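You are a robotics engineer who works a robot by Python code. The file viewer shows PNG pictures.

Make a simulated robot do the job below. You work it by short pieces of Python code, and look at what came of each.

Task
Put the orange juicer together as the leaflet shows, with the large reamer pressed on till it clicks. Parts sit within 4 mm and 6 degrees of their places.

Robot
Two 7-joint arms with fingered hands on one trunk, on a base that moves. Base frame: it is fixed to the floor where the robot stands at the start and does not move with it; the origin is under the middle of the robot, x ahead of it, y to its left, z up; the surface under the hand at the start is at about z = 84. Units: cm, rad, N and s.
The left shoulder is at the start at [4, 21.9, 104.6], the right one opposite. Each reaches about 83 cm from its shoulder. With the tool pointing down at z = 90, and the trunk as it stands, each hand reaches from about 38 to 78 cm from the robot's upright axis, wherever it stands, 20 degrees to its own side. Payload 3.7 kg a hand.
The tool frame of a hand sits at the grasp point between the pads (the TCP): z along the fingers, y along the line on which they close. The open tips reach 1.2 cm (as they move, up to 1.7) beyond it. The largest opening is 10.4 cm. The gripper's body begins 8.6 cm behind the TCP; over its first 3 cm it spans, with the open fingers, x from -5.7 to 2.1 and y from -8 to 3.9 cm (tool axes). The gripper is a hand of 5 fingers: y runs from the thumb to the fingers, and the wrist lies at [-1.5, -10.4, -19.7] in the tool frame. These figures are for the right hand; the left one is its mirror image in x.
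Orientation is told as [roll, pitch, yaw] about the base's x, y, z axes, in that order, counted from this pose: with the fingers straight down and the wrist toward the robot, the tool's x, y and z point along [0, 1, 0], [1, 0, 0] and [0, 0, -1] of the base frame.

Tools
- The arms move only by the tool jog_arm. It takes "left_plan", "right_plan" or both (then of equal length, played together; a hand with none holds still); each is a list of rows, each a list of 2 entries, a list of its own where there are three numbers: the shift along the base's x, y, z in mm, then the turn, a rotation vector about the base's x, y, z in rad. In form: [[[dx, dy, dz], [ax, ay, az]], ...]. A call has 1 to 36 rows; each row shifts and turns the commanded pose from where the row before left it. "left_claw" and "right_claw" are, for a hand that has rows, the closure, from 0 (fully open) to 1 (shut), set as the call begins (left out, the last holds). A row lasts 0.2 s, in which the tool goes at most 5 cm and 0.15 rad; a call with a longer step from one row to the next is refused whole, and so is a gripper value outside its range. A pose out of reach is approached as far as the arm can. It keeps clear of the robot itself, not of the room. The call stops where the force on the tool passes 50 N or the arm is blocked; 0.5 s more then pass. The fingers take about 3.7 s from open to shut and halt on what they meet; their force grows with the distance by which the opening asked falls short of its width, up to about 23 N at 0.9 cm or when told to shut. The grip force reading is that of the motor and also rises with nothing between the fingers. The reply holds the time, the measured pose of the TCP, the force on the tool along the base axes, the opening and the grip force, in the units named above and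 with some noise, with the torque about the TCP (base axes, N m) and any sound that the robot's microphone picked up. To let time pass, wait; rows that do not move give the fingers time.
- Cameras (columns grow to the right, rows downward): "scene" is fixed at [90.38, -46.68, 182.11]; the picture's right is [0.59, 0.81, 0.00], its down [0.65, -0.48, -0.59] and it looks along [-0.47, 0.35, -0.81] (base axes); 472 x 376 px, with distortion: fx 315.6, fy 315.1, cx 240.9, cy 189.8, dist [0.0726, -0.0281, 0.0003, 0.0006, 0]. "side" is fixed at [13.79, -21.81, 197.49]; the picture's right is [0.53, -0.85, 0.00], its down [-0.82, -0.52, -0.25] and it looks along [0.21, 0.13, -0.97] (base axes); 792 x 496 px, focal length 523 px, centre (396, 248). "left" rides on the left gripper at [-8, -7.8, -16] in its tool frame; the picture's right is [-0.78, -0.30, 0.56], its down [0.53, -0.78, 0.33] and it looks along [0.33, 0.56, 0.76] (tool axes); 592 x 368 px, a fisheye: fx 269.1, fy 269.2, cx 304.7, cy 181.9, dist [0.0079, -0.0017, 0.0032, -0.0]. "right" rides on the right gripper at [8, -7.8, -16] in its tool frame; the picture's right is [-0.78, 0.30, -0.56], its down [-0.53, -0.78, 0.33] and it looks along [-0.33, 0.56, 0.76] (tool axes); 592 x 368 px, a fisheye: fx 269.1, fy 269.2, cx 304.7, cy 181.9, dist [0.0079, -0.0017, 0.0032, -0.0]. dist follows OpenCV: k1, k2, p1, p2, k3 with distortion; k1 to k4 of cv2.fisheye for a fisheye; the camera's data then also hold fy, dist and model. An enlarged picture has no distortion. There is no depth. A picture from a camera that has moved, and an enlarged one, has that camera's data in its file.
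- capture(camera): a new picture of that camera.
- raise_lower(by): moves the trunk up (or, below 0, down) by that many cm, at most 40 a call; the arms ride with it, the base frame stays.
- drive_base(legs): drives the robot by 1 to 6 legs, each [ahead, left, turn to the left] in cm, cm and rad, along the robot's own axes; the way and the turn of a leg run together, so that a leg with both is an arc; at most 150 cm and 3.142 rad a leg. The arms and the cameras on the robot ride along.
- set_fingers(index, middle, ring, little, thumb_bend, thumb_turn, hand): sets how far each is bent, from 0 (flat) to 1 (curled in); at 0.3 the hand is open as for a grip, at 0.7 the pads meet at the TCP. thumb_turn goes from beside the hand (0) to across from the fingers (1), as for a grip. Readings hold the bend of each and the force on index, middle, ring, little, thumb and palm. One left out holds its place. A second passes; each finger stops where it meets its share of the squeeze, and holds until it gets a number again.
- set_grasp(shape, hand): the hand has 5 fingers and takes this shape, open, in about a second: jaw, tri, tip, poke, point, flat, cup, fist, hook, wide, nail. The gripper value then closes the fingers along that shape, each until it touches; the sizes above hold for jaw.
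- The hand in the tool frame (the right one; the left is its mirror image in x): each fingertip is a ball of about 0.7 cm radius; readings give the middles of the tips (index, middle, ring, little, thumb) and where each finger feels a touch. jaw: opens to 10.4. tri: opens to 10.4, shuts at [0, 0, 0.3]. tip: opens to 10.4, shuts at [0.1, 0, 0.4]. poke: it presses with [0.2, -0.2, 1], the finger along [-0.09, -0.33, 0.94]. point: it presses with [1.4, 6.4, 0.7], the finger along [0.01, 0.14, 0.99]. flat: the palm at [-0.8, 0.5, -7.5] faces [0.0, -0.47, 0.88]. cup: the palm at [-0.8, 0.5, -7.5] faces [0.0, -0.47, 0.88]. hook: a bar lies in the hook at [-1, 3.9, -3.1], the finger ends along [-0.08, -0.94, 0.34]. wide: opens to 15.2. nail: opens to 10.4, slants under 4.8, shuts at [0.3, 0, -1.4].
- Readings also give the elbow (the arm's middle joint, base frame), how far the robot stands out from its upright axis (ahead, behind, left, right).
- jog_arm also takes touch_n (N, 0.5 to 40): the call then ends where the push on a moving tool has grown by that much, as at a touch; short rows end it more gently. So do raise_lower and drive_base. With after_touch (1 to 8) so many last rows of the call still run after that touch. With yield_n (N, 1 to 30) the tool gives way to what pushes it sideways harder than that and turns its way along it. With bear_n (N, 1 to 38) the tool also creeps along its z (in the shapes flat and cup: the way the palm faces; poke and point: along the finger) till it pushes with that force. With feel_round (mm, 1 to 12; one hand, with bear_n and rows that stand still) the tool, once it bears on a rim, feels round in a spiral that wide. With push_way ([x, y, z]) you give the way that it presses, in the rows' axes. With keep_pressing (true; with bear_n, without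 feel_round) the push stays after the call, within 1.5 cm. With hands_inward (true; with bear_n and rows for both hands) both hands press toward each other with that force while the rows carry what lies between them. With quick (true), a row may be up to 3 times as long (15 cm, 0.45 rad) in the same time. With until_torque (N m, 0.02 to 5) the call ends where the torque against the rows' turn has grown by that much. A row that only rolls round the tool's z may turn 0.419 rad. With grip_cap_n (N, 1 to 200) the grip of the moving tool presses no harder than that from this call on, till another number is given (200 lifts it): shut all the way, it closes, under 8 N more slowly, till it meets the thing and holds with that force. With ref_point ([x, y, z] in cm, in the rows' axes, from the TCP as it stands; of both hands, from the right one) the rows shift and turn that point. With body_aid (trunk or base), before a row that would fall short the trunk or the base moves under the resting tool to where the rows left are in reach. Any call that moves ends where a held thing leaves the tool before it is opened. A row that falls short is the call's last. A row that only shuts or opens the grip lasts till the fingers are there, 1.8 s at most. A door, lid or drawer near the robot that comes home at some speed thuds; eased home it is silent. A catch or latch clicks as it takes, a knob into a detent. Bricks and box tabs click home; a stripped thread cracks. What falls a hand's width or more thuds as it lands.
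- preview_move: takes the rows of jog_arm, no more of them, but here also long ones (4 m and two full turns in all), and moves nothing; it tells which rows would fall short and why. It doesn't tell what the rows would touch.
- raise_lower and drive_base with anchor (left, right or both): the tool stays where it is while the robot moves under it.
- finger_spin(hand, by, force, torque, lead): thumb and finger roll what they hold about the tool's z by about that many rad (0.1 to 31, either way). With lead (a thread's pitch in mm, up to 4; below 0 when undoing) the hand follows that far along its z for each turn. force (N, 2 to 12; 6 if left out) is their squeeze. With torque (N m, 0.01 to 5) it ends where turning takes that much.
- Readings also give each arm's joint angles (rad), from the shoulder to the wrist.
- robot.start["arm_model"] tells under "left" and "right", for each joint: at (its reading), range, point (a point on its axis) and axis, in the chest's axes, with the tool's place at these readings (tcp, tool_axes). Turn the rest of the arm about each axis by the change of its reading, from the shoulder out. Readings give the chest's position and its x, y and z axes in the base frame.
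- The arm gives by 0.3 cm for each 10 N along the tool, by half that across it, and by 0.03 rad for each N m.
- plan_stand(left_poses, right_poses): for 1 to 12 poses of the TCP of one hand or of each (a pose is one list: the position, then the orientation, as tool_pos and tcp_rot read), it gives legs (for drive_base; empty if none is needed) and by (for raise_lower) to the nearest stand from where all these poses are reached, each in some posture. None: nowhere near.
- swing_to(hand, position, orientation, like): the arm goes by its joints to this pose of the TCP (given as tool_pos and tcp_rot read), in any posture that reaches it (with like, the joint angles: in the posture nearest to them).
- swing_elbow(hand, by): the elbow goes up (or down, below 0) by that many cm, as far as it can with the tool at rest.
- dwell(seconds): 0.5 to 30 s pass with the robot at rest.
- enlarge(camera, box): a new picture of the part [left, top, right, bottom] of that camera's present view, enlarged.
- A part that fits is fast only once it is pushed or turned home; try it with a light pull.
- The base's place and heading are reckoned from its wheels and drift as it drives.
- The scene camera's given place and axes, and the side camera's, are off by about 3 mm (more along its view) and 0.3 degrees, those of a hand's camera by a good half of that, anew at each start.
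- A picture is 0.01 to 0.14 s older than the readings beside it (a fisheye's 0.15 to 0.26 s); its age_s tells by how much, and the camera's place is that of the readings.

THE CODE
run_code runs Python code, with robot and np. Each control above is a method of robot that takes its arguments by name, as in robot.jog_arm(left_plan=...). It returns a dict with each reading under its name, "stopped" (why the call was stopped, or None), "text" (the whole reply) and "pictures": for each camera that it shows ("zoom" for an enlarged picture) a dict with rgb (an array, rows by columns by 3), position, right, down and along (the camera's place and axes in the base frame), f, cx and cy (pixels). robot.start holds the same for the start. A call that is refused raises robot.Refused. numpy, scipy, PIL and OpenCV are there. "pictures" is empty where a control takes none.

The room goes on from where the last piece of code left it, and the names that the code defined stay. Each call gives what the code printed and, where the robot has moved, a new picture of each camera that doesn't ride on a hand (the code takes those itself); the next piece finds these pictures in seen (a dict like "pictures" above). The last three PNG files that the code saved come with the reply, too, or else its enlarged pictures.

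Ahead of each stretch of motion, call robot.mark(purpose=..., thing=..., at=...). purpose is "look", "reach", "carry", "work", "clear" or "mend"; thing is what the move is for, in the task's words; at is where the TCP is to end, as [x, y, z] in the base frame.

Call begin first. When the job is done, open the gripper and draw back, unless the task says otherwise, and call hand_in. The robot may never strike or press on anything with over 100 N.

Request:
begin()

```text
The code runs in /workdir/runs/start0.
time_s: 0.0
left_tool_pos: [58.25, 11.2, 120.92]
left_tcp_rot: [0.004, 0.002, -0.001]
left_contact_force: [0.7, 0.6, -0.4]
left_torque: [-0.01, 0.04, 0.0]
left_grip_width: 10.35
left_finger_force: 0.1
left_shape: jaw
left_bend: [0.3, 0.3, 0.3, 0.3, 0.3, 0.97]
left_finger forces: [0.0, 0.0, 0.1, 0.0, 0.0, 0.0]
left_fingertips: [[-0.64, 5.76, 0.37], [1.17, 5.93, 0.43], [2.81, 5.96, 0.0], [4.31, 5.77, -1.89], [-0.01, -5.91, 0.2]]
left_joint angles: [2.173, 0.229, -1.333, 0.834, -1.758, 1.709, -2.555]
left_elbow: [29.66, 27.41, 122.62]
right_tool_pos: [51.67, -32.12, 118.82]
right_tcp_rot: [0.002, 0.002, 0.0]
right_contact_force: [0.5, 0.6, 0.6]
right_torque: [-0.01, 0.02, 0.03]
right_grip_width: 10.38
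right_finger_force: 0.1
right_shape: jaw
right_bend: [0.3, 0.3, 0.3, 0.3, 0.3, 0.97]
right_finger forces: [0.0, 0.0, 0.0, 0.0, 0.0, 0.0]
right_fingertips: [[0.58, 5.74, 0.38], [-1.12, 5.92, 0.32], [-2.8, 5.97, -0.07], [-4.32, 5.73, -1.84], [-0.03, -5.88, 0.21]]
right_joint angles: [1.888, 0.696, -0.777, 1.26, 1.115, -2.012, 0.356]
right_elbow: [27.4, -41.04, 113.8]
trunk travel left (down, up): [-28.3, 18.8]
robot x, y, heading: [-0.14, -0.1, 0.002]
stands out: [65.9, 40.5, 34.4, 48.9]
chest position: [0.17, 0.03, 104.47]
chest axes: [[1.0, 0.0, -0.0022], [0.0, 1.0, 0.001], [0.0022, -0.001, 1.0]]
at 0 s; pictures: scene, side
```

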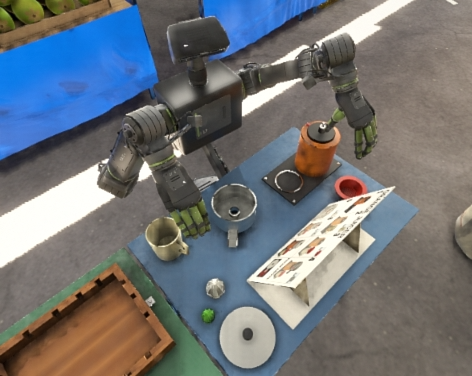

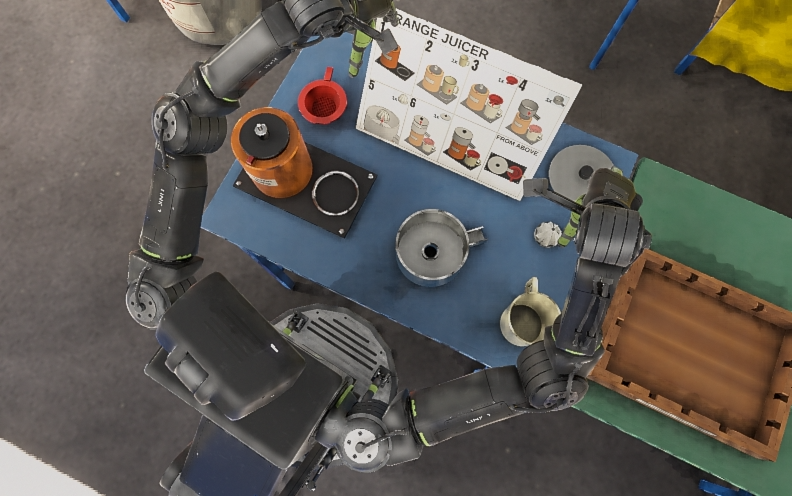

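```python
from PIL import Image
import json
def save(p,name,scale=1):
    im=Image.fromarray(np.asarray(p['rgb']).astype(np.uint8))
    if scale!=1: im=im.resize((int(im.width*scale),int(im.height*scale)),Image.LANCZOS)
    im.save(name)
r=robot.enlarge(camera='side',box=[345,0,595,210])
p=r['pictures']['zoom']; print({k:(v if k!='rgb' else np.asarray(v).shape) for k,v in p.items()})
save(p,'a.png')
r=robot.enlarge(camera='side',box=[355,20,475,130]);save(r['pictures']['zoom'],'b.png')
r=robot.enlarge(camera='side',box=[455,50,585,160]);save(r['pictures']['zoom'],'c.png')
print(robot.start.keys())
print(robot.start['arm_model'])
```

```text
{'position': array([ 13.79, -21.81, 197.49]), 'right': array([ 0.5334, -0.8458,  0.    ]), 'down': array([-0.8187, -0.5163, -0.2513]), 'along': array([ 0.2126,  0.134 , -0.9679]), 'f': 1235.8, 'cx': 221.2, 'cy': 585.8, 'age_s': 0.039, 'rgb': (496, 792, 3)}
dict_keys(['stopped', 'text', 'time_s', 'left_tool_pos', 'left_tcp_rot', 'left_contact_force', 'left_torque', 'left_grip_width', 'left_finger_force', 'left_shape', 'left_bend', 'left_finger forces', 'left_fingertips', 'left_joint angles', 'left_elbow', 'right_tool_pos', 'right_tcp_rot', 'right_contact_force', 'right_torque', 'right_grip_width', 'right_finger_force', 'right_shape', 'right_bend', 'right_finger forces', 'right_fingertips', 'right_joint angles', 'right_elbow', 'trunk travel left (down, up)', 'robot x, y, heading', 'stands out', 'chest position', 'chest axes', 'pictures', 'arm_model'])
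{'left': {'at': [2.17276, 0.22829, -1.33291, 0.83339, -1.75772, 1.70885, -2.55446], 'range': [[-1.15192, 2.96706], [-0.40143, 2.56563], [-2.56563, 2.56563], [0.03491, 2.51327], [-2.86234, 2.86234], [-2.00713, 2.00713], [-3.00197, 3.00197]], 'point': [[3.77, 15.17, 0.05], [3.77, 22.02, 0.05], [11.4, 24.18, 5.31], [29.3, 27.32, 18.23], [35.8, 23.8, 24.32], [47.22, 12.89, 36.43], [50.55, 12.89, 32.05]], 'axis': [[0.0, -1.0, 0.001], [-0.568, 0.0008, 0.823], [-0.8017, -0.2269, -0.553], [0.5959, -0.2303, -0.7693], [-0.574, 0.5479, -0.6086], [0.4411, 0.833, 0.3339], [-0.6044, 0.0007, 0.7967]], 'slides': [False, False, False, False, False, False, False], 'tcp': [57.73, 11.37, 16.75], 'tool_axes': [[-0.0003, 1.0, -0.0011], [1.0, 0.0003, 0.0033], [0.0033, -0.0011, -1.0]]}, 'right': {'at': [1.8881, 0.69726, -0.77685, 1.25978, 1.11457, -2.01271, 0.35657], 'range': [[-1.15192, 2.96706], [-0.40143, 2.56563], [-2.56563, 2.56563], [0.03491, 2.51327], [-2.86234, 2.86234], [-2.00713, 2.00713], [-3.00197, 3.00197]], 'point': [[3.77, -14.96, 0.08], [3.77, -21.81, 0.09], [10.7, -27.92, 2.39], [27.27, -41.09, 9.38], [32.43, -39.68, 17.33], [40.72, -33.39, 34.3], [44.04, -33.4, 29.92]], 'axis': [[0.0, -1.0, 0.001], [0.3141, -0.001, -0.9494], [0.7279, -0.6418, 0.2414], [-0.6549, -0.5462, 0.5223], [0.4164, 0.316, 0.8525], [0.2777, -0.937, 0.2117], [0.6045, -0.0008, -0.7966]], 'slides': [False, False, False, False, False, False, False], 'tcp': [51.23, -31.91, 14.61], 'tool_axes': [[0.0004, 1.0, -0.0007], [1.0, -0.0004, 0.0034], [0.0034, -0.0007, -1.0]]}}
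at 0 s; pictures: a.png, b.png, c.png
```

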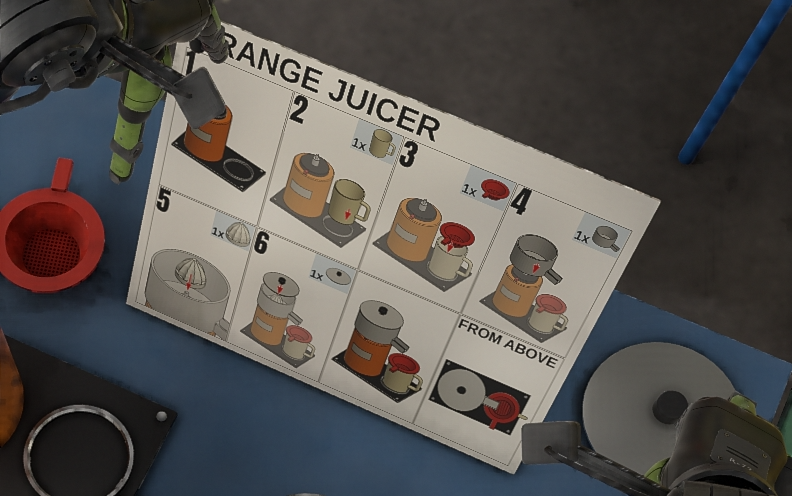

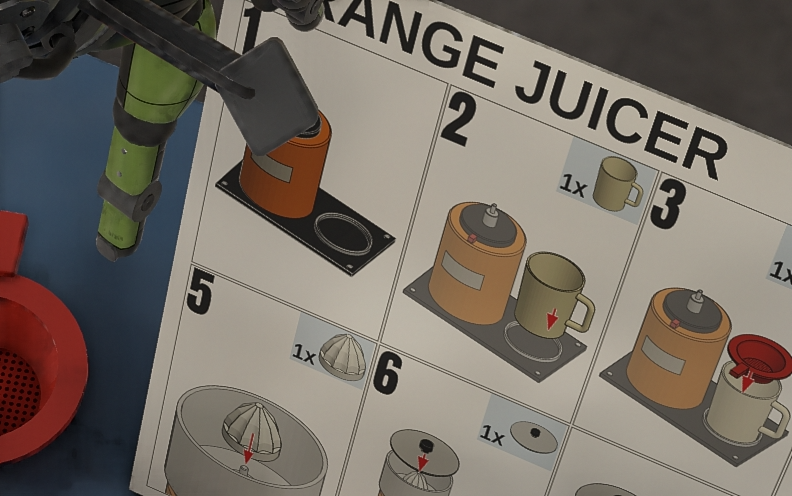

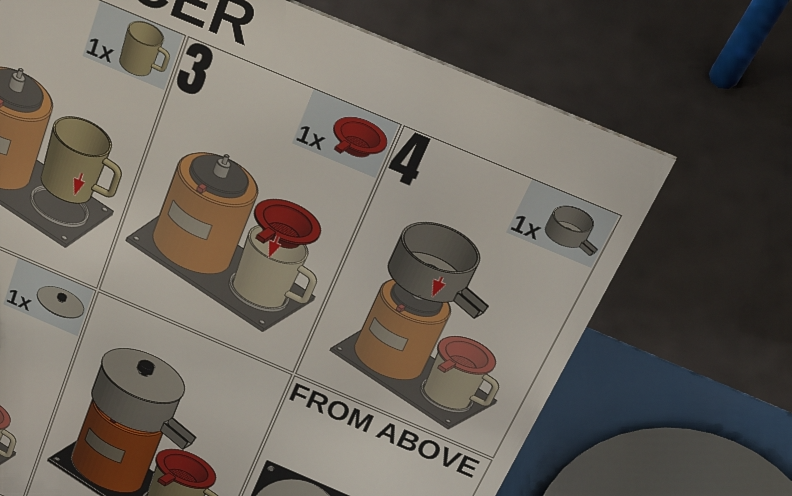

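```python
Z={}
def zoom(cam,box,name,show=True):
    r=robot.enlarge(camera=cam,box=box);p=r['pictures']['zoom'];Z[name]=p
    if show: save(p,name+'.png')
    return p
zoom('side',[475,140,545,195],'a');zoom('side',[430,115,500,180],'b');zoom('side',[355,85,455,160],'c')
```

```text
at 0 s; pictures: a.png, b.png, c.png
```

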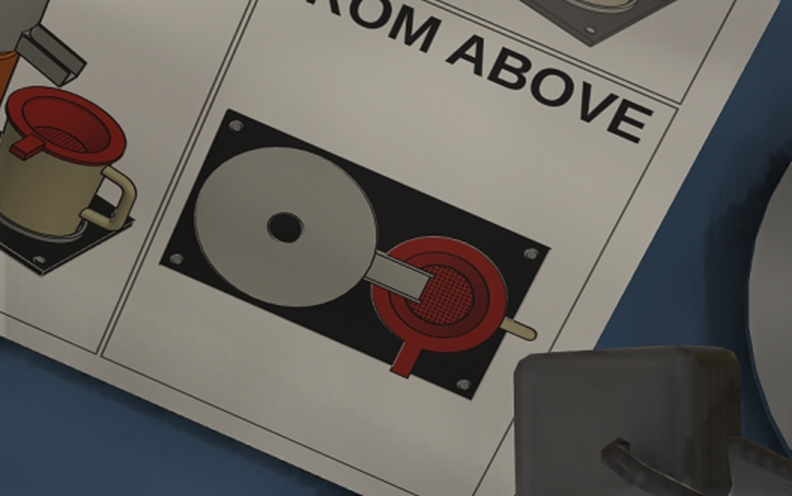

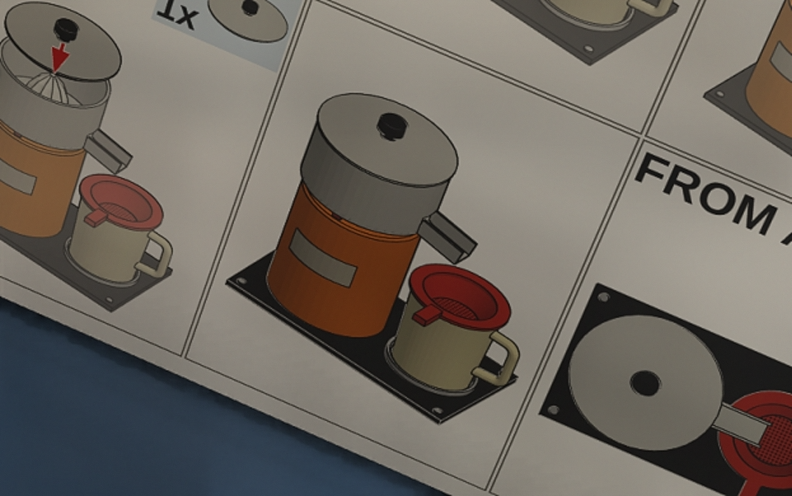

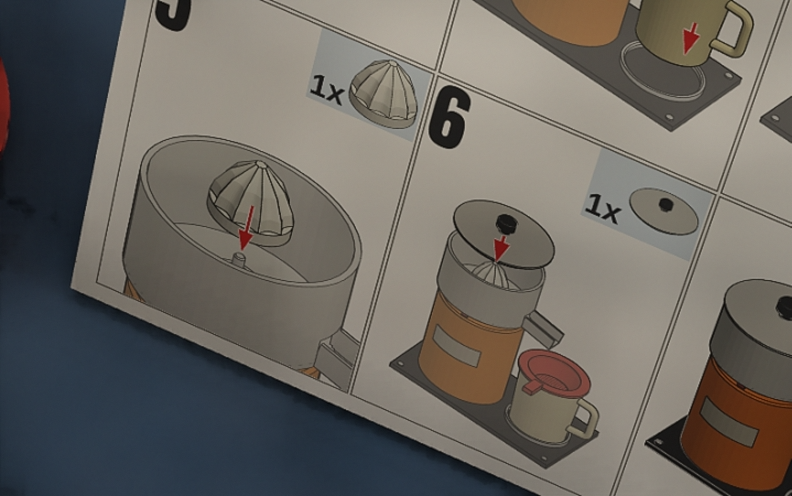

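```python
zoom('side',[215,95,385,245],'s_base');zoom('side',[380,195,500,295],'s_bowl');zoom('side',[470,265,590,355],'s_mug')
```

```text
at 0 s; pictures: s_base.png, s_bowl.png, s_mug.png
```

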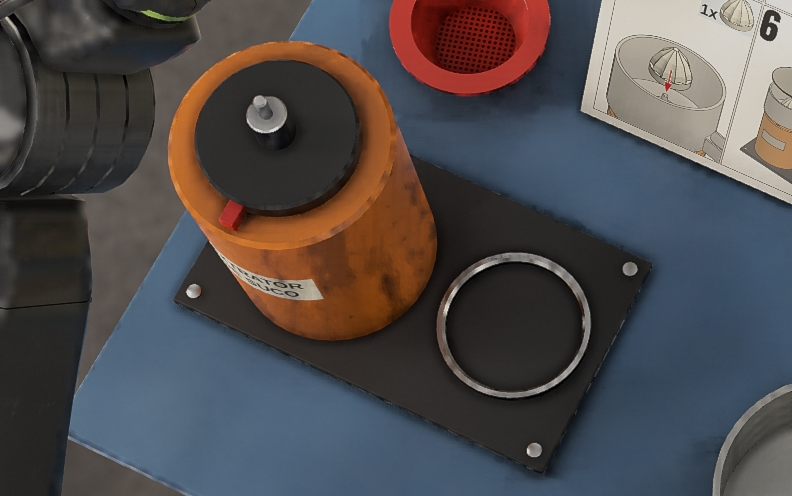

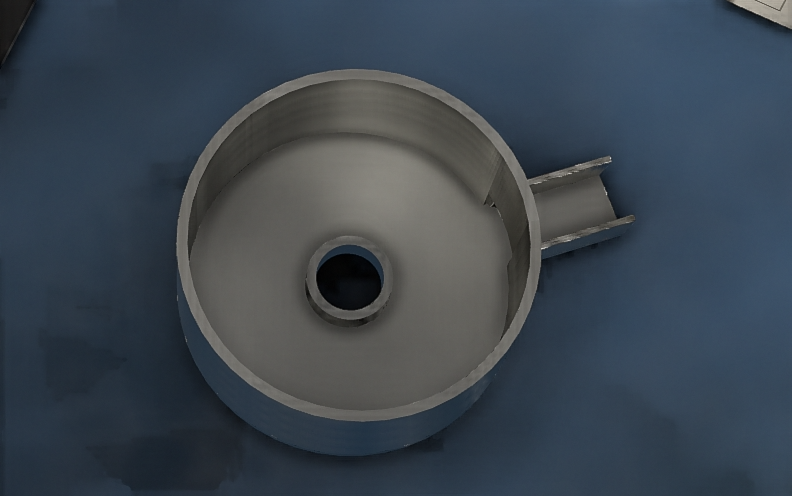

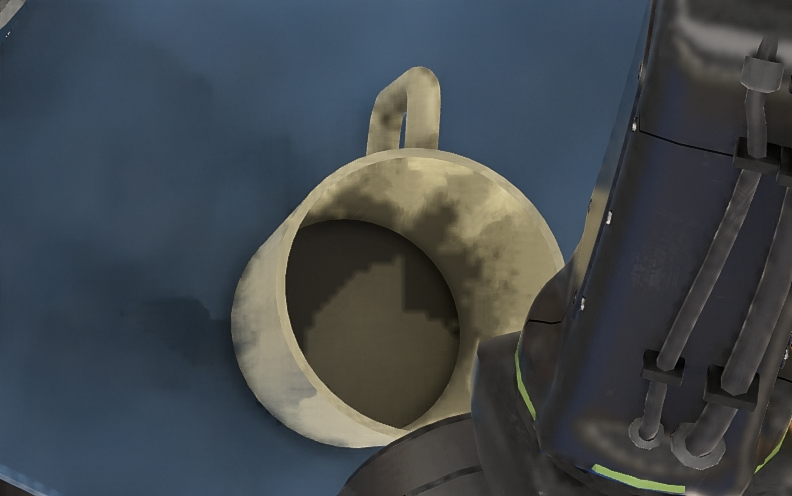

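```python
zoom('scene',[255,110,375,210],'c_base');zoom('scene',[195,175,275,255],'c_bowl');zoom('scene',[130,205,205,270],'c_mug')
```

```text
at 0 s; pictures: c_base.png, c_bowl.png, c_mug.png
```

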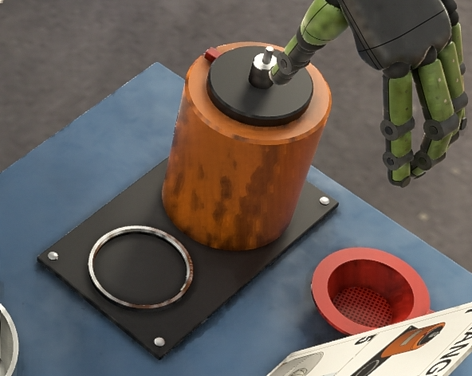

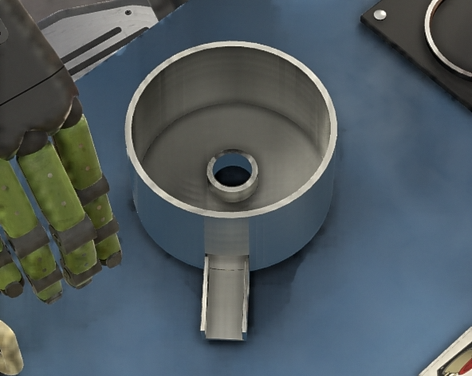

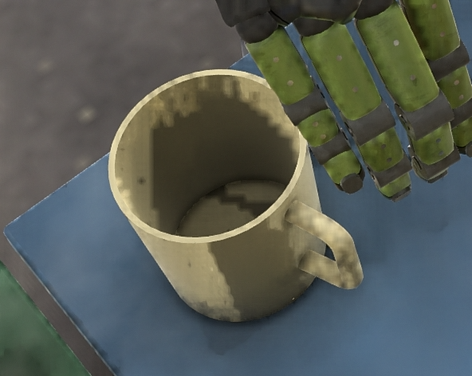

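```python
zoom('scene',[180,268,290,376],'c_lid');zoom('side',[515,135,635,260],'s_lid');zoom('side',[280,60,370,130],'s_str')
```

```text
at 0 s; pictures: c_lid.png, s_lid.png, s_str.png
```

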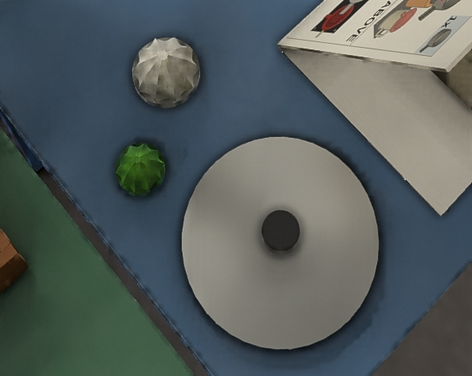

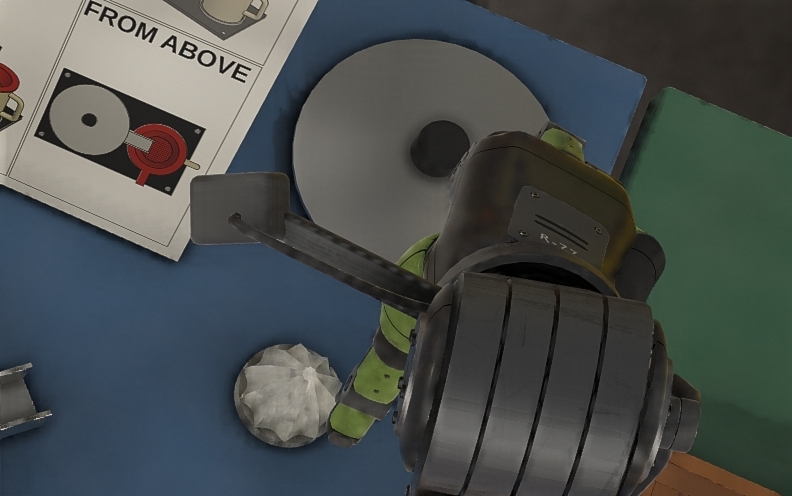

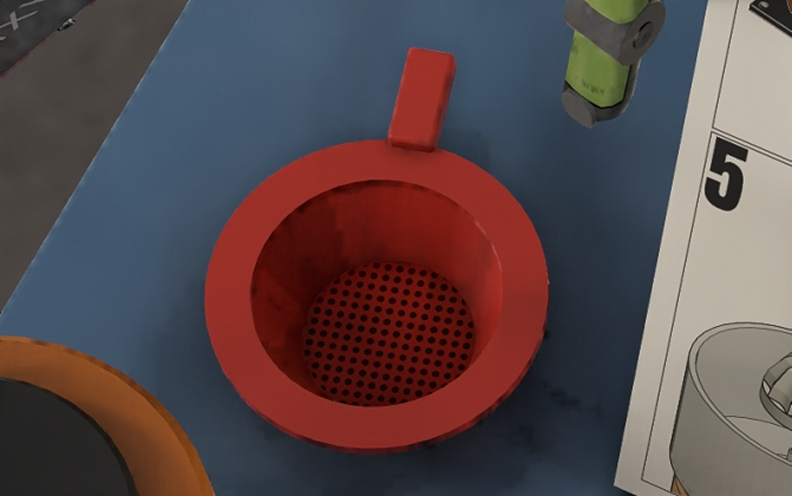

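```python
import cv2
def cam(p):
    return dict(C=np.array(p['position'],float),R=np.array([p['right'],p['down'],p['along']],float),f=p['f'],fy=p.get('fy',p['f']),cx=p['cx'],cy=p['cy'],dist=p.get('dist'),model=p.get('model'))
def ray(p,u,v):
    c=cam(p)
    if c['dist'] is None:
        x,y=(u-c['cx'])/c['f'],(v-c['cy'])/c['fy']
    else:
        K=np.array([[c['f'],0,c['cx']],[0,c['fy'],c['cy']],[0,0,1]])
        pt=np.array([[[u,v]]],float)
        if len(c['dist'])==4: x,y=cv2.fisheye.undistortPoints(pt,K,np.array(c['dist'],float))[0,0]
        else: x,y=cv2.undistortPoints(pt,K,np.array(c['dist'],float))[0,0]
    d=c['R'].T@np.array([x,y,1.]);return c['C'],d/np.linalg.norm(d)
def proj(p,P):
    c=cam(p);P=np.atleast_2d(np.array(P,float));Q=(P-c['C'])@c['R'].T
    K=np.array([[c['f'],0,c['cx']],[0,c['fy'],c['cy']],[0,0,1]])
    if c['dist'] is None:
        return np.stack([c['cx']+c['f']*Q[:,0]/Q[:,2],c['cy']+c['fy']*Q[:,1]/Q[:,2]],1)
    if len(c['dist'])==4: return cv2.fisheye.projectPoints(Q[None],np.zeros(3),np.zeros(3),K,np.array(c['dist'],float))[0][0]
    return cv2.projectPoints(Q,np.zeros(3),np.zeros(3),K,np.array(c['dist'],float))[0][:,0]
def onz(p,u,v,z):
    C,d=ray(p,u,v);return C+d*(z-C[2])/d[2]
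def tri(*obs):
    A=np.zeros((3,3));b=np.zeros(3);rs=[]
    for p,u,v in obs:
        C,d=ray(p,u,v);M=np.eye(3)-np.outer(d,d);A+=M;b+=M@C;rs.append((C,M))
    X=np.linalg.solve(A,b)
    return np.round(X,2),[round(float(np.linalg.norm(M@(X-C))),2) for C,M in rs]
np.set_printoptions(suppress=True,precision=3)
for c in ['left','right']:
    r=robot.capture(camera=c);p=r['pictures'][c];Z[c+'0']=p;save(p,c+'0.png',1.5);print({k:v for k,v in p.items() if k!='rgb'})
s,c=Z['s_base'],Z['c_base']
print('screws',tri((s,534,450),(c,53,256)),tri((s,630,269),(c,159,342)))
print('corners',tri((s,543,474),(c,38,257)),tri((s,653,264),(c,160,356)))
print('spindle tip',tri((s,260,101),(c,269,48)))
print('table corner',tri((s,66,432),(c,158,62)))
```

```text
{'position': array([ 50.46,   3.12, 136.94]), 'right': array([-0.297, -0.775, -0.558]), 'down': array([-0.777,  0.535, -0.33 ]), 'along': array([ 0.554,  0.336, -0.761]), 'f': 269.1, 'cx': 304.7, 'cy': 181.9, 'fy': 269.2, 'dist': array([ 0.008, -0.002,  0.003, -0.   ]), 'model': 'fisheye', 'age_s': 0.208}
{'position': array([ 43.98, -24.17, 134.81]), 'right': array([ 0.296, -0.778,  0.554]), 'down': array([-0.778, -0.533, -0.333]), 'along': array([ 0.555, -0.332, -0.763]), 'f': 269.1, 'cx': 304.7, 'cy': 181.9, 'fy': 269.2, 'dist': array([ 0.008, -0.002,  0.003, -0.   ]), 'model': 'fisheye', 'age_s': 0.199}
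screws (array([35.16,  5.91, 85.88]), [0.0, 0.0]) (array([49.55,  7.55, 85.82]), [0.01, 0.01])
corners (array([34.17,  4.63, 85.61]), [0.1, 0.1]) (array([50.78,  6.5 , 85.73]), [0.07, 0.07])
spindle tip (array([ 40.14,  25.68, 107.02]), [0.07, 0.07])
table corner (array([19.57, 33.99, 85.31]), [0.4, 0.4])
at 0 s; pictures: left0.png, right0.png
```

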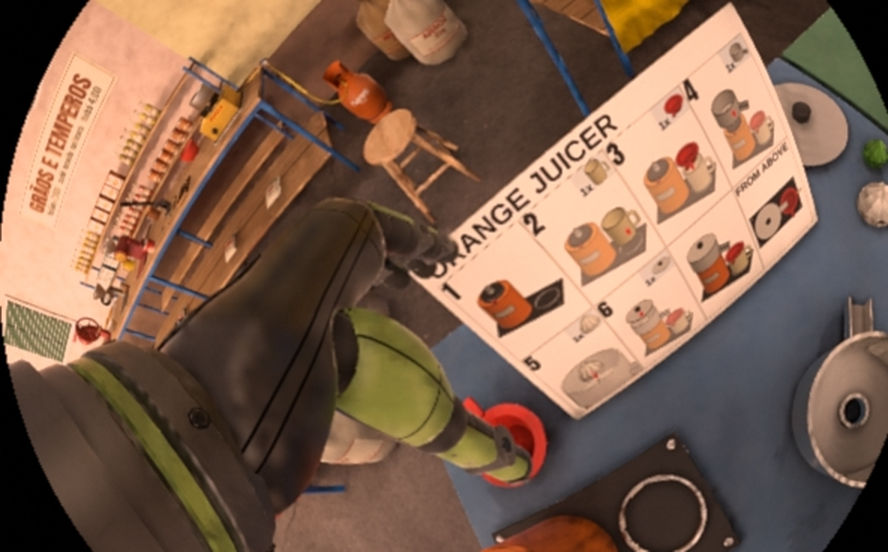

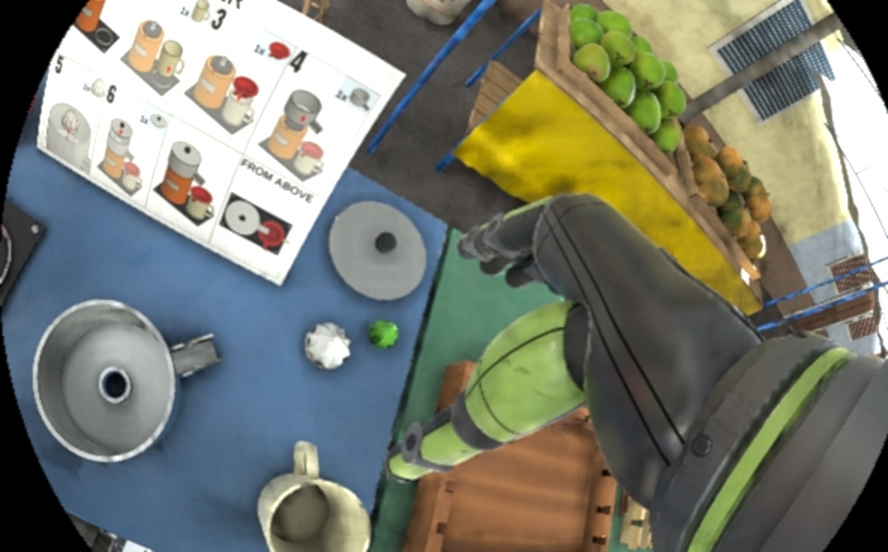

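```python
zoom('right',[15,185,160,315],'r_bowl');zoom('right',[160,280,270,368],'r_mug');zoom('right',[190,125,300,255],'r_lid')
```

```text
at 0 s; pictures: r_bowl.png, r_mug.png, r_lid.png
```

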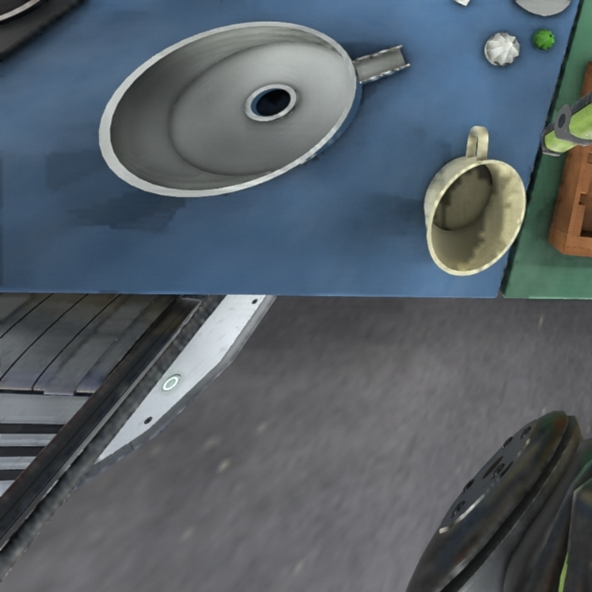

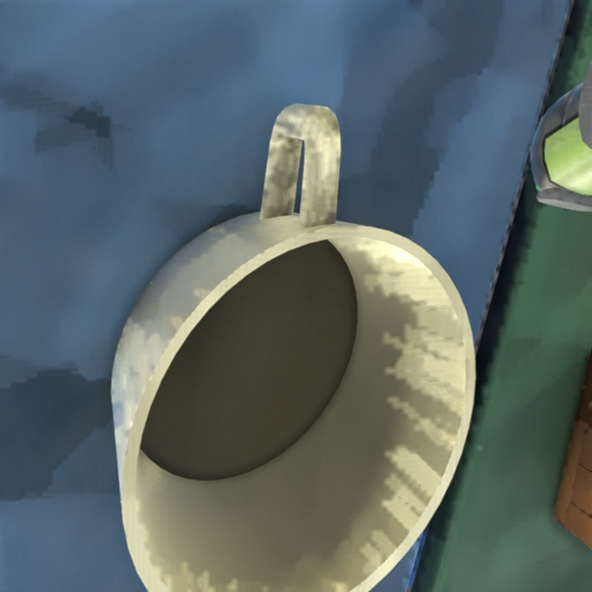

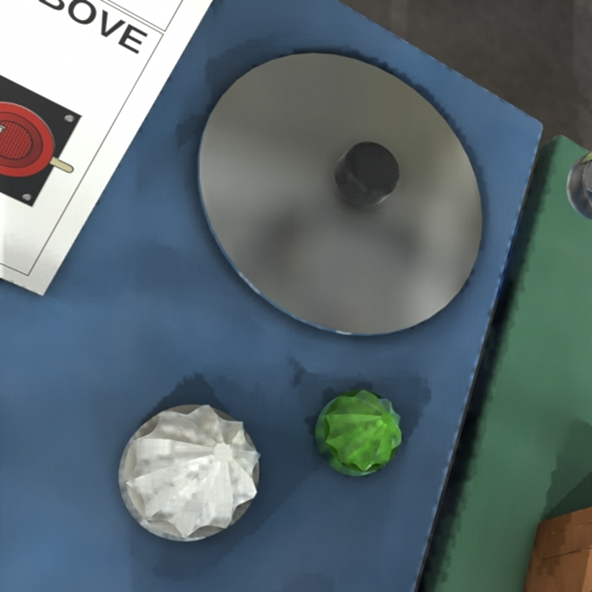

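```python
zoom('left',[390,280,510,368],'l_ring');zoom('left',[290,250,390,368],'l_str');zoom('left',[500,185,592,335],'l_bowl')
```

```text
at 0 s; pictures: l_ring.png, l_str.png, l_bowl.png
```

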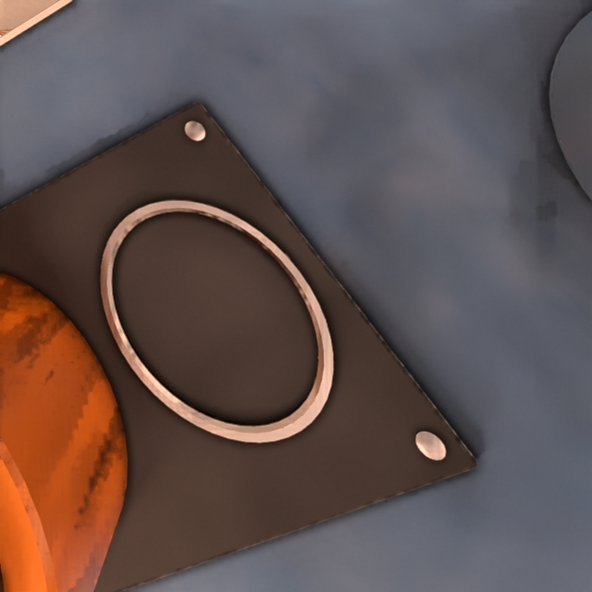

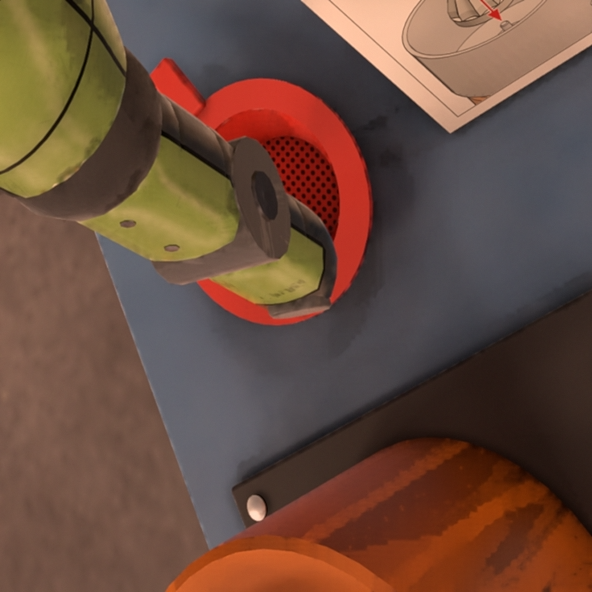

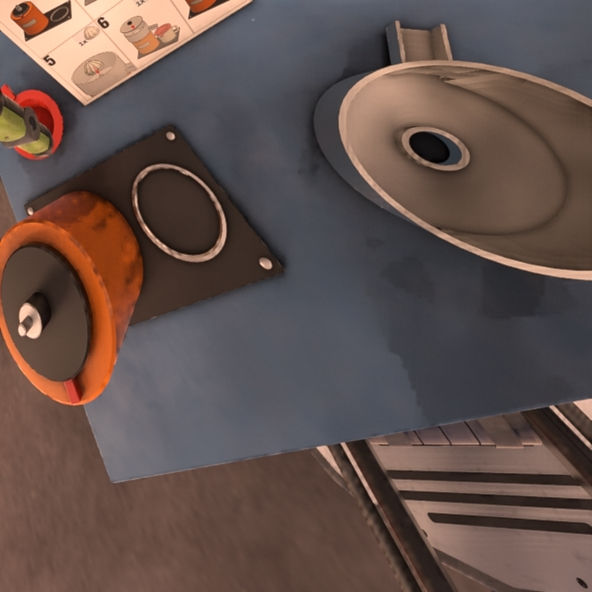

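```python
from scipy.optimize import least_squares
from scipy.spatial.transform import Rotation as Rot
obs={
'A':[('s_base',534,450),('c_base',53,256),('l_ring',430.5,445)],
'B':[('s_base',630,269),('c_base',159,342),('l_ring',194.5,131)],
'C':[('c_base',324,201),('l_str',256,507)],
'tip':[('s_base',260,101),('c_base',269,48),('l_bowl',22,331)],
'ream':[('s_lid',309,374),('c_lid',162,60),('r_lid',222,452)],
'knob':[('s_lid',442,148),('c_lid',281,229),('r_lid',370,171)],
'lf1':[('s_lid',179,261),('c_lid',278,45),('r_lid',44,295)],
'lf2':[('s_str',615,487),('l_str',451,133)],
'sp1':[('s_bowl',611,159),('c_bowl',245,333),('r_bowl',402,46),('l_bowl',397,21)],
'sp2':[('s_bowl',634,217),('c_bowl',203,331),('r_bowl',410,66),('l_bowl',443,24)],
}
camof=lambda n:{'s':'side','c':'scene','l':'left','r':'right'}[n[0]]
cams=['side','scene','left','right']
def corr(p,d):
    q=dict(p);R=np.array([p['right'],p['down'],p['along']],float)
    q['position']=np.array(p['position'])+R.T@d[:3]
    R2=Rot.from_rotvec(d[3:]).as_matrix()@R
    q['right'],q['down'],q['along']=R2
    return q
names=list(obs)
X0=np.array([tri(*[(Z[n],u,v) for n,u,v in obs[k]])[0] for k in names])
for k in names: print(k,tri(*[(Z[n],u,v) for n,u,v in obs[k]]))
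def res(x):
    D=x[:24].reshape(4,6);X=x[24:].reshape(-1,3);r=[]
    for i,k in enumerate(names):
        for n,u,v in obs[k]:
            q=corr(Z[n],D[cams.index(camof(n))]);r+=list((proj(q,X[i])[0]-[u,v])/1.2)
    for j,s in enumerate([1,1,.6,.6]):
        r+=list(D[j,:3]/(np.array([.2,.2,.35])*s))+list(D[j,3:]/(np.radians(.2)*s))
    return np.array(r)
sol=least_squares(res,np.r_[np.zeros(24),X0.ravel()])
D=sol.x[:24].reshape(4,6);print(D[:,:3],np.degrees(D[:,3:]));X=dict(zip(names,sol.x[24:].reshape(-1,3)))
for k in X:print(k,X[k])
print(np.round(sol.fun,1))
CD=dict(zip(cams,D))
def P(n,c=None): return corr(Z[n],CD[c or camof(n)])
```

```text
A (array([35.17,  6.06, 85.67]), [0.1, 0.13, 0.17])
B (array([49.54,  7.72, 85.64]), [0.14, 0.1, 0.19])
C (array([46.55, 33.73, 86.01]), [0.02, 0.02])
tip (array([ 40.18,  25.69, 106.94]), [0.06, 0.12, 0.11])
ream (array([ 59.32, -33.24,  88.59]), [0.15, 0.36, 0.41])
knob (array([ 75.57, -33.26,  87.84]), [0.25, 0.16, 0.39])
lf1 (array([ 62.9 , -23.99,  84.97]), [0.26, 0.14, 0.38])
lf2 (array([57.83, 17.24, 85.51]), [0.13, 0.13])
sp1 (array([ 52.26, -20.  ,  86.96]), [0.28, 0.18, 0.34, 0.11])
sp2 (array([ 50.42, -22.3 ,  86.99]), [0.22, 0.18, 0.24, 0.09])
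[[-0.058  0.012 -0.088]
 [ 0.093  0.011  0.447]
 [-0.086 -0.003 -0.003]
 [ 0.085  0.076  0.144]] [[-0.011  0.129  0.092]
 [ 0.059 -0.114  0.012]
 [ 0.027  0.061 -0.005]
 [ 0.083 -0.091  0.001]]
A [35.123  6.37  85.171]
B [49.567  8.06  85.173]
C [46.516 34.344 85.293]
tip [ 40.091  26.243 106.394]
ream [ 59.378 -33.095  88.454]
knob [ 75.578 -33.149  87.785]
lf1 [ 62.962 -23.878  84.712]
lf2 [57.95  17.717 84.779]
sp1 [ 52.326 -19.931  86.726]
sp2 [ 50.497 -22.179  86.826]
[ 0.2 -0.2 -0.1  0.3 -0.1  0.3 -0.2  0.   0.4 -0.   0.3 -0.1  0.1 -0.
  0.   0.   0.1 -0.  -0.3  0.4 -0.6  0.2  0.6  0.7  1.8 -0.4  0.1  0.2
 -0.1 -0.6 -0.3  0.1 -0.   0.4 -0.6 -0.3 -0.5  0.1  0.2 -0.  -0.  -0.
  0.  -0.  -0.4 -0.2 -0.6  0.   0.2  0.1 -0.1 -0.4  0.3  0.4 -0.1 -0.3
 -0.4 -1.  -0.3 -0.2 -0.3  0.1 -0.3 -0.1  0.6  0.5  0.5  0.1  1.3  0.3
 -0.6  0.1 -0.7 -0.  -0.   0.2  0.5 -0.   0.7  0.6  0.7  0.7 -0.8  0. ]
at 0 s; pictures: none, as the robot has not moved
```

```python
from scipy.ndimage import map_coordinates, gaussian_filter
def fitc(views,z=None,r=None,z0=88):
    P0=np.array([onz(p,u,v,z or z0) for p,pts in views for u,v in pts]);c=P0.mean(0)
    def res(x):
        zz=z if z is not None else x[2]; rr=r if r is not None else x[3]
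        return [np.linalg.norm(onz(p,u,v,zz)[:2]-x[:2])-rr for p,pts in views for u,v in pts]
    s=least_squares(res,[c[0],c[1],z or z0,r or 4],loss='soft_l1',f_scale=.03)
    return s.x,float(np.sqrt(np.mean(s.fun**2)))
def circ(x,n=72,a0=0,a1=360):
    a=np.radians(np.linspace(a0,a1,n,endpoint=False));return np.stack([x[0]+x[3]*np.cos(a),x[1]+x[3]*np.sin(a),np.full(n,x[2])],1)
def edges(p,x,w=3,n=72,thr=4):
    im=gaussian_filter(np.asarray(p['rgb']).astype(float),(0.8,0.8,0))
    U=proj(p,circ(x,n));T=np.roll(U,-1,0)-np.roll(U,1,0);N=np.stack([T[:,1],-T[:,0]],1);N/=np.linalg.norm(N,axis=1)[:,None]
    out=[];t=np.arange(-w,w+.01,.25)
    for u,nn in zip(U,N):
        if not(w+2<u[0]<im.shape[1]-w-2 and w+2<u[1]<im.shape[0]-w-2):continue
        L=u+t[:,None]*nn
        v=np.stack([map_coordinates(im[...,k],[L[:,1],L[:,0]],order=1) for k in range(3)],1)
        g=np.linalg.norm(np.gradient(v,axis=0),axis=1)*4;g=gaussian_filter(g,1.5);i=g.argmax()
        if 0<i<len(t)-1 and g[i]>thr: out.append(tuple(L[i]))
    return out
def refine(ps,x,w=3,**k):
    for _ in range(2): x,e=fitc([(p,edges(p,x,w)) for p in ps],z0=x[2],**k)
    return x,e
def overlay(p,cs=(),pts=(),name=None,scale=1):
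    im=np.ascontiguousarray(np.asarray(p['rgb']).astype(np.uint8))
    if scale!=1: im=cv2.resize(im,None,fx=scale,fy=scale,interpolation=cv2.INTER_CUBIC)
    for x in cs:
        for u in proj(p,circ(x,48)): cv2.circle(im,tuple(int(round((a+.5)*scale-.5)) for a in u),1,(0,255,0),-1)
    for q in pts:
        u=proj(p,q)[0];cv2.drawMarker(im,tuple(int(round((a+.5)*scale-.5)) for a in u),(255,0,255),cv2.MARKER_CROSS,10,1)
    if name: Image.fromarray(im).save(name)
    return im
def mosaic(ims,name):
    h=max(i.shape[0] for i in ims);Image.fromarray(np.hstack([np.pad(np.asarray(i).astype(np.uint8),((0,h-i.shape[0]),(0,0),(0,0))) for i in ims])).save(name)
Cs={}
def do(name,views,**k):
    v=[(P(n),pts) for n,pts in views];x,e=fitc(v,**k);x2,e2=refine([p for p,_ in v],x,2.5,**k);Cs[name]=x2;print(name,x,round(e,3),x2,round(e2,3))
do('ring',[('s_base',[(437,328),(513,252),(591,322),(515,399)]),('c_base',[(88,262),(135,225),(194,270),(145,309)]),('l_ring',[(100,275),(178,200),(333,365),(262,442)])])
do('bowl',[('s_bowl',[(177,245),(358,69),(541,245),(360,422)]),('c_bowl',[(125,128),(232,41),(337,125),(230,218)]),('r_bowl',[(99,135),(262,21),(361,88),(190,197)])])
do('bowl_in',[('s_bowl',[(188,245),(358,80),(530,245),(360,411)]),('c_bowl',[(131,128),(232,46),(331,125),(230,212)]),('r_bowl',[(110,135),(262,26),(356,88),(190,189)])])
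do('tube',[('s_bowl',[(307,278),(350,236),(393,278),(350,320)]),('c_bowl',[(207,170),(232,149),(258,170),(232,192)]),('r_bowl',[(245,108),(275,84),(296,98),(263,122)])])
do('mug',[('s_mug',[(277,285),(410,148),(563,255),(385,434),(310,195)]),('c_mug',[(108,165),(215,69),(308,150),(200,243)]),('r_mug',[(120,490),(345,223),(476,370),(400,560),(200,303)])])
do('str',[('s_str',[(205,295),(375,140),(548,290),(375,447)]),('c_base',[(312,283),(365,247),(430,300),(350,329)]),('l_str',[(265,78),(369,200),(275,325)])])
do('lid',[('s_lid',[(293,155),(420,39),(548,120),(320,245)]),('c_lid',[(182,242),(280,137),(379,240),(282,349)]),('r_lid',[(199,170),(312,53),(482,215),(365,333)])])
do('ream',[('s_lid',[(234,395),(287,344),(287,448),(250,433)]),('c_lid',[(132,73),(201,73),(166,108)]),('r_lid',[(119,475),(186,541),(190,404),(250,502)])])
do('disc',[('s_base',[(195,135),(277,60),(360,135),(278,211)]),('c_base',[(209,78),(313,86),(262,119)])])
mosaic([overlay(P('s_base'),[Cs['ring'],Cs['disc']]),overlay(P('c_base'),[Cs['ring'],Cs['disc'],Cs['str']])],'a.png')
mosaic([overlay(P('s_mug'),[Cs['mug']]),overlay(P('r_mug'),[Cs['mug']])],'b.png')
mosaic([overlay(P('r_lid'),[Cs['lid'],Cs['ream']]),overlay(P('c_lid'),[Cs['lid'],Cs['ream']])],'c.png')
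```

```text
ring [41.733 12.435 85.737  5.321] 0.063 [41.712 12.422 85.852  5.3  ] 0.025
bowl [ 41.305 -13.02   93.401   7.587] 0.128 [ 41.288 -13.001  93.447   7.583] 0.058
bowl_in [ 41.301 -13.023  93.401   7.133] 0.137 [ 41.291 -13.     93.44    7.119] 0.063
tube [ 41.279 -13.008  87.399   1.898] 0.041 [ 41.278 -13.003  87.461   1.888] 0.048
mug [ 38.557 -37.77   95.673   5.203] 0.05 [ 38.521 -37.779  95.685   5.194] 0.035
str [58.504 27.24  87.775  5.665] 0.126 [58.505 27.255 87.696  5.689] 0.042
lid [ 75.681 -33.157  85.296   7.772] 0.16 [ 75.647 -33.157  85.335   7.788] 0.045
ream [ 59.218 -32.996  84.627   3.017] 0.054 [ 59.154 -33.016  84.809   3.021] 0.069
disc [ 40.103  26.287 102.188   4.97 ] 0.073 [ 40.084  26.303 102.24    4.982] 0.037
at 0 s; pictures: a.png, b.png, c.png
```

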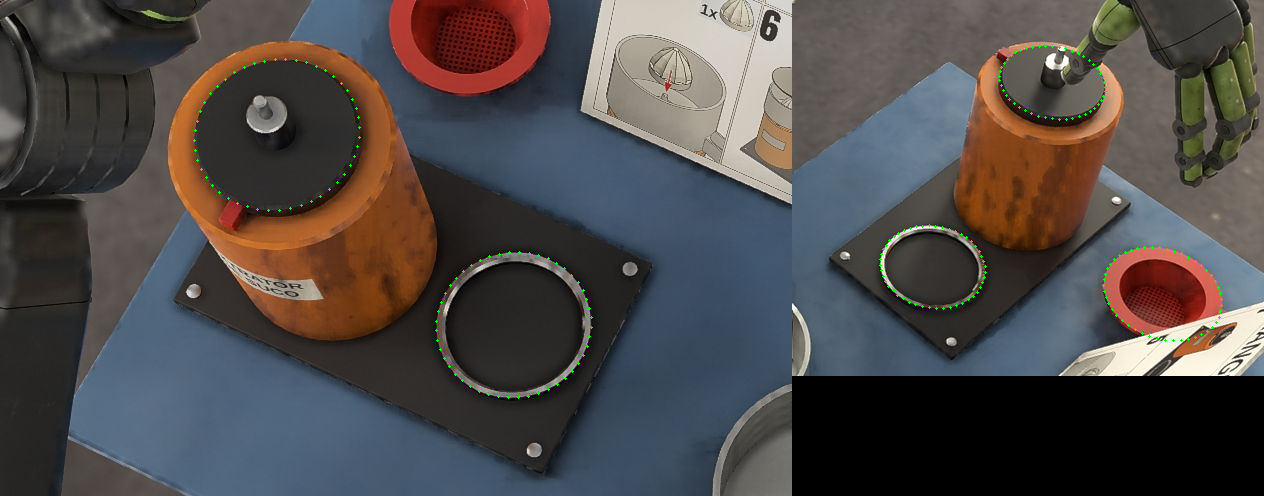

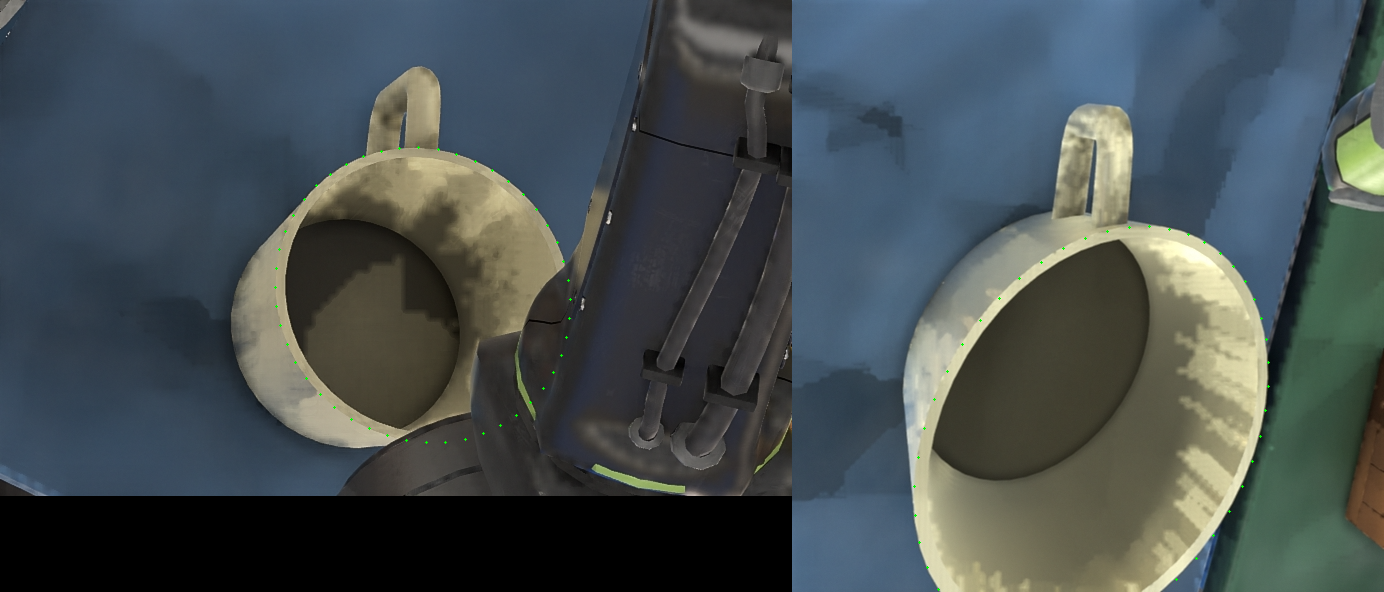

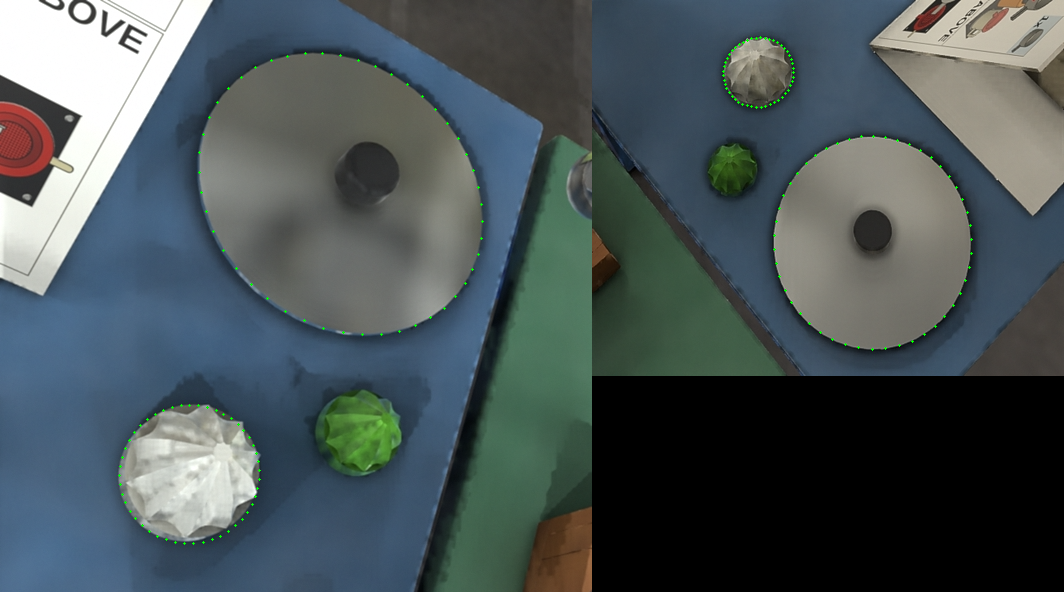

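```python
zoom('side',[230,105,300,175],'s_top',False);zoom('scene',[296,115,346,155],'c_top',False)
mosaic([Z['s_top']['rgb'],Z['c_top']['rgb']],'a.png')
zoom('left',[320,335,420,368],'l_top',False);zoom('left',[560,110,592,160],'l_ream',False)
mosaic([Z['l_top']['rgb'],Z['l_ream']['rgb']],'b.png')
zoom('left',[505,45,575,120],'l_lid',False);zoom('right',[198,210,240,252],'r_ream',False)
mosaic([Z['l_lid']['rgb'],Z['r_ream']['rgb']],'c.png')
```

```text
at 0 s; pictures: a.png, b.png, c.png
```

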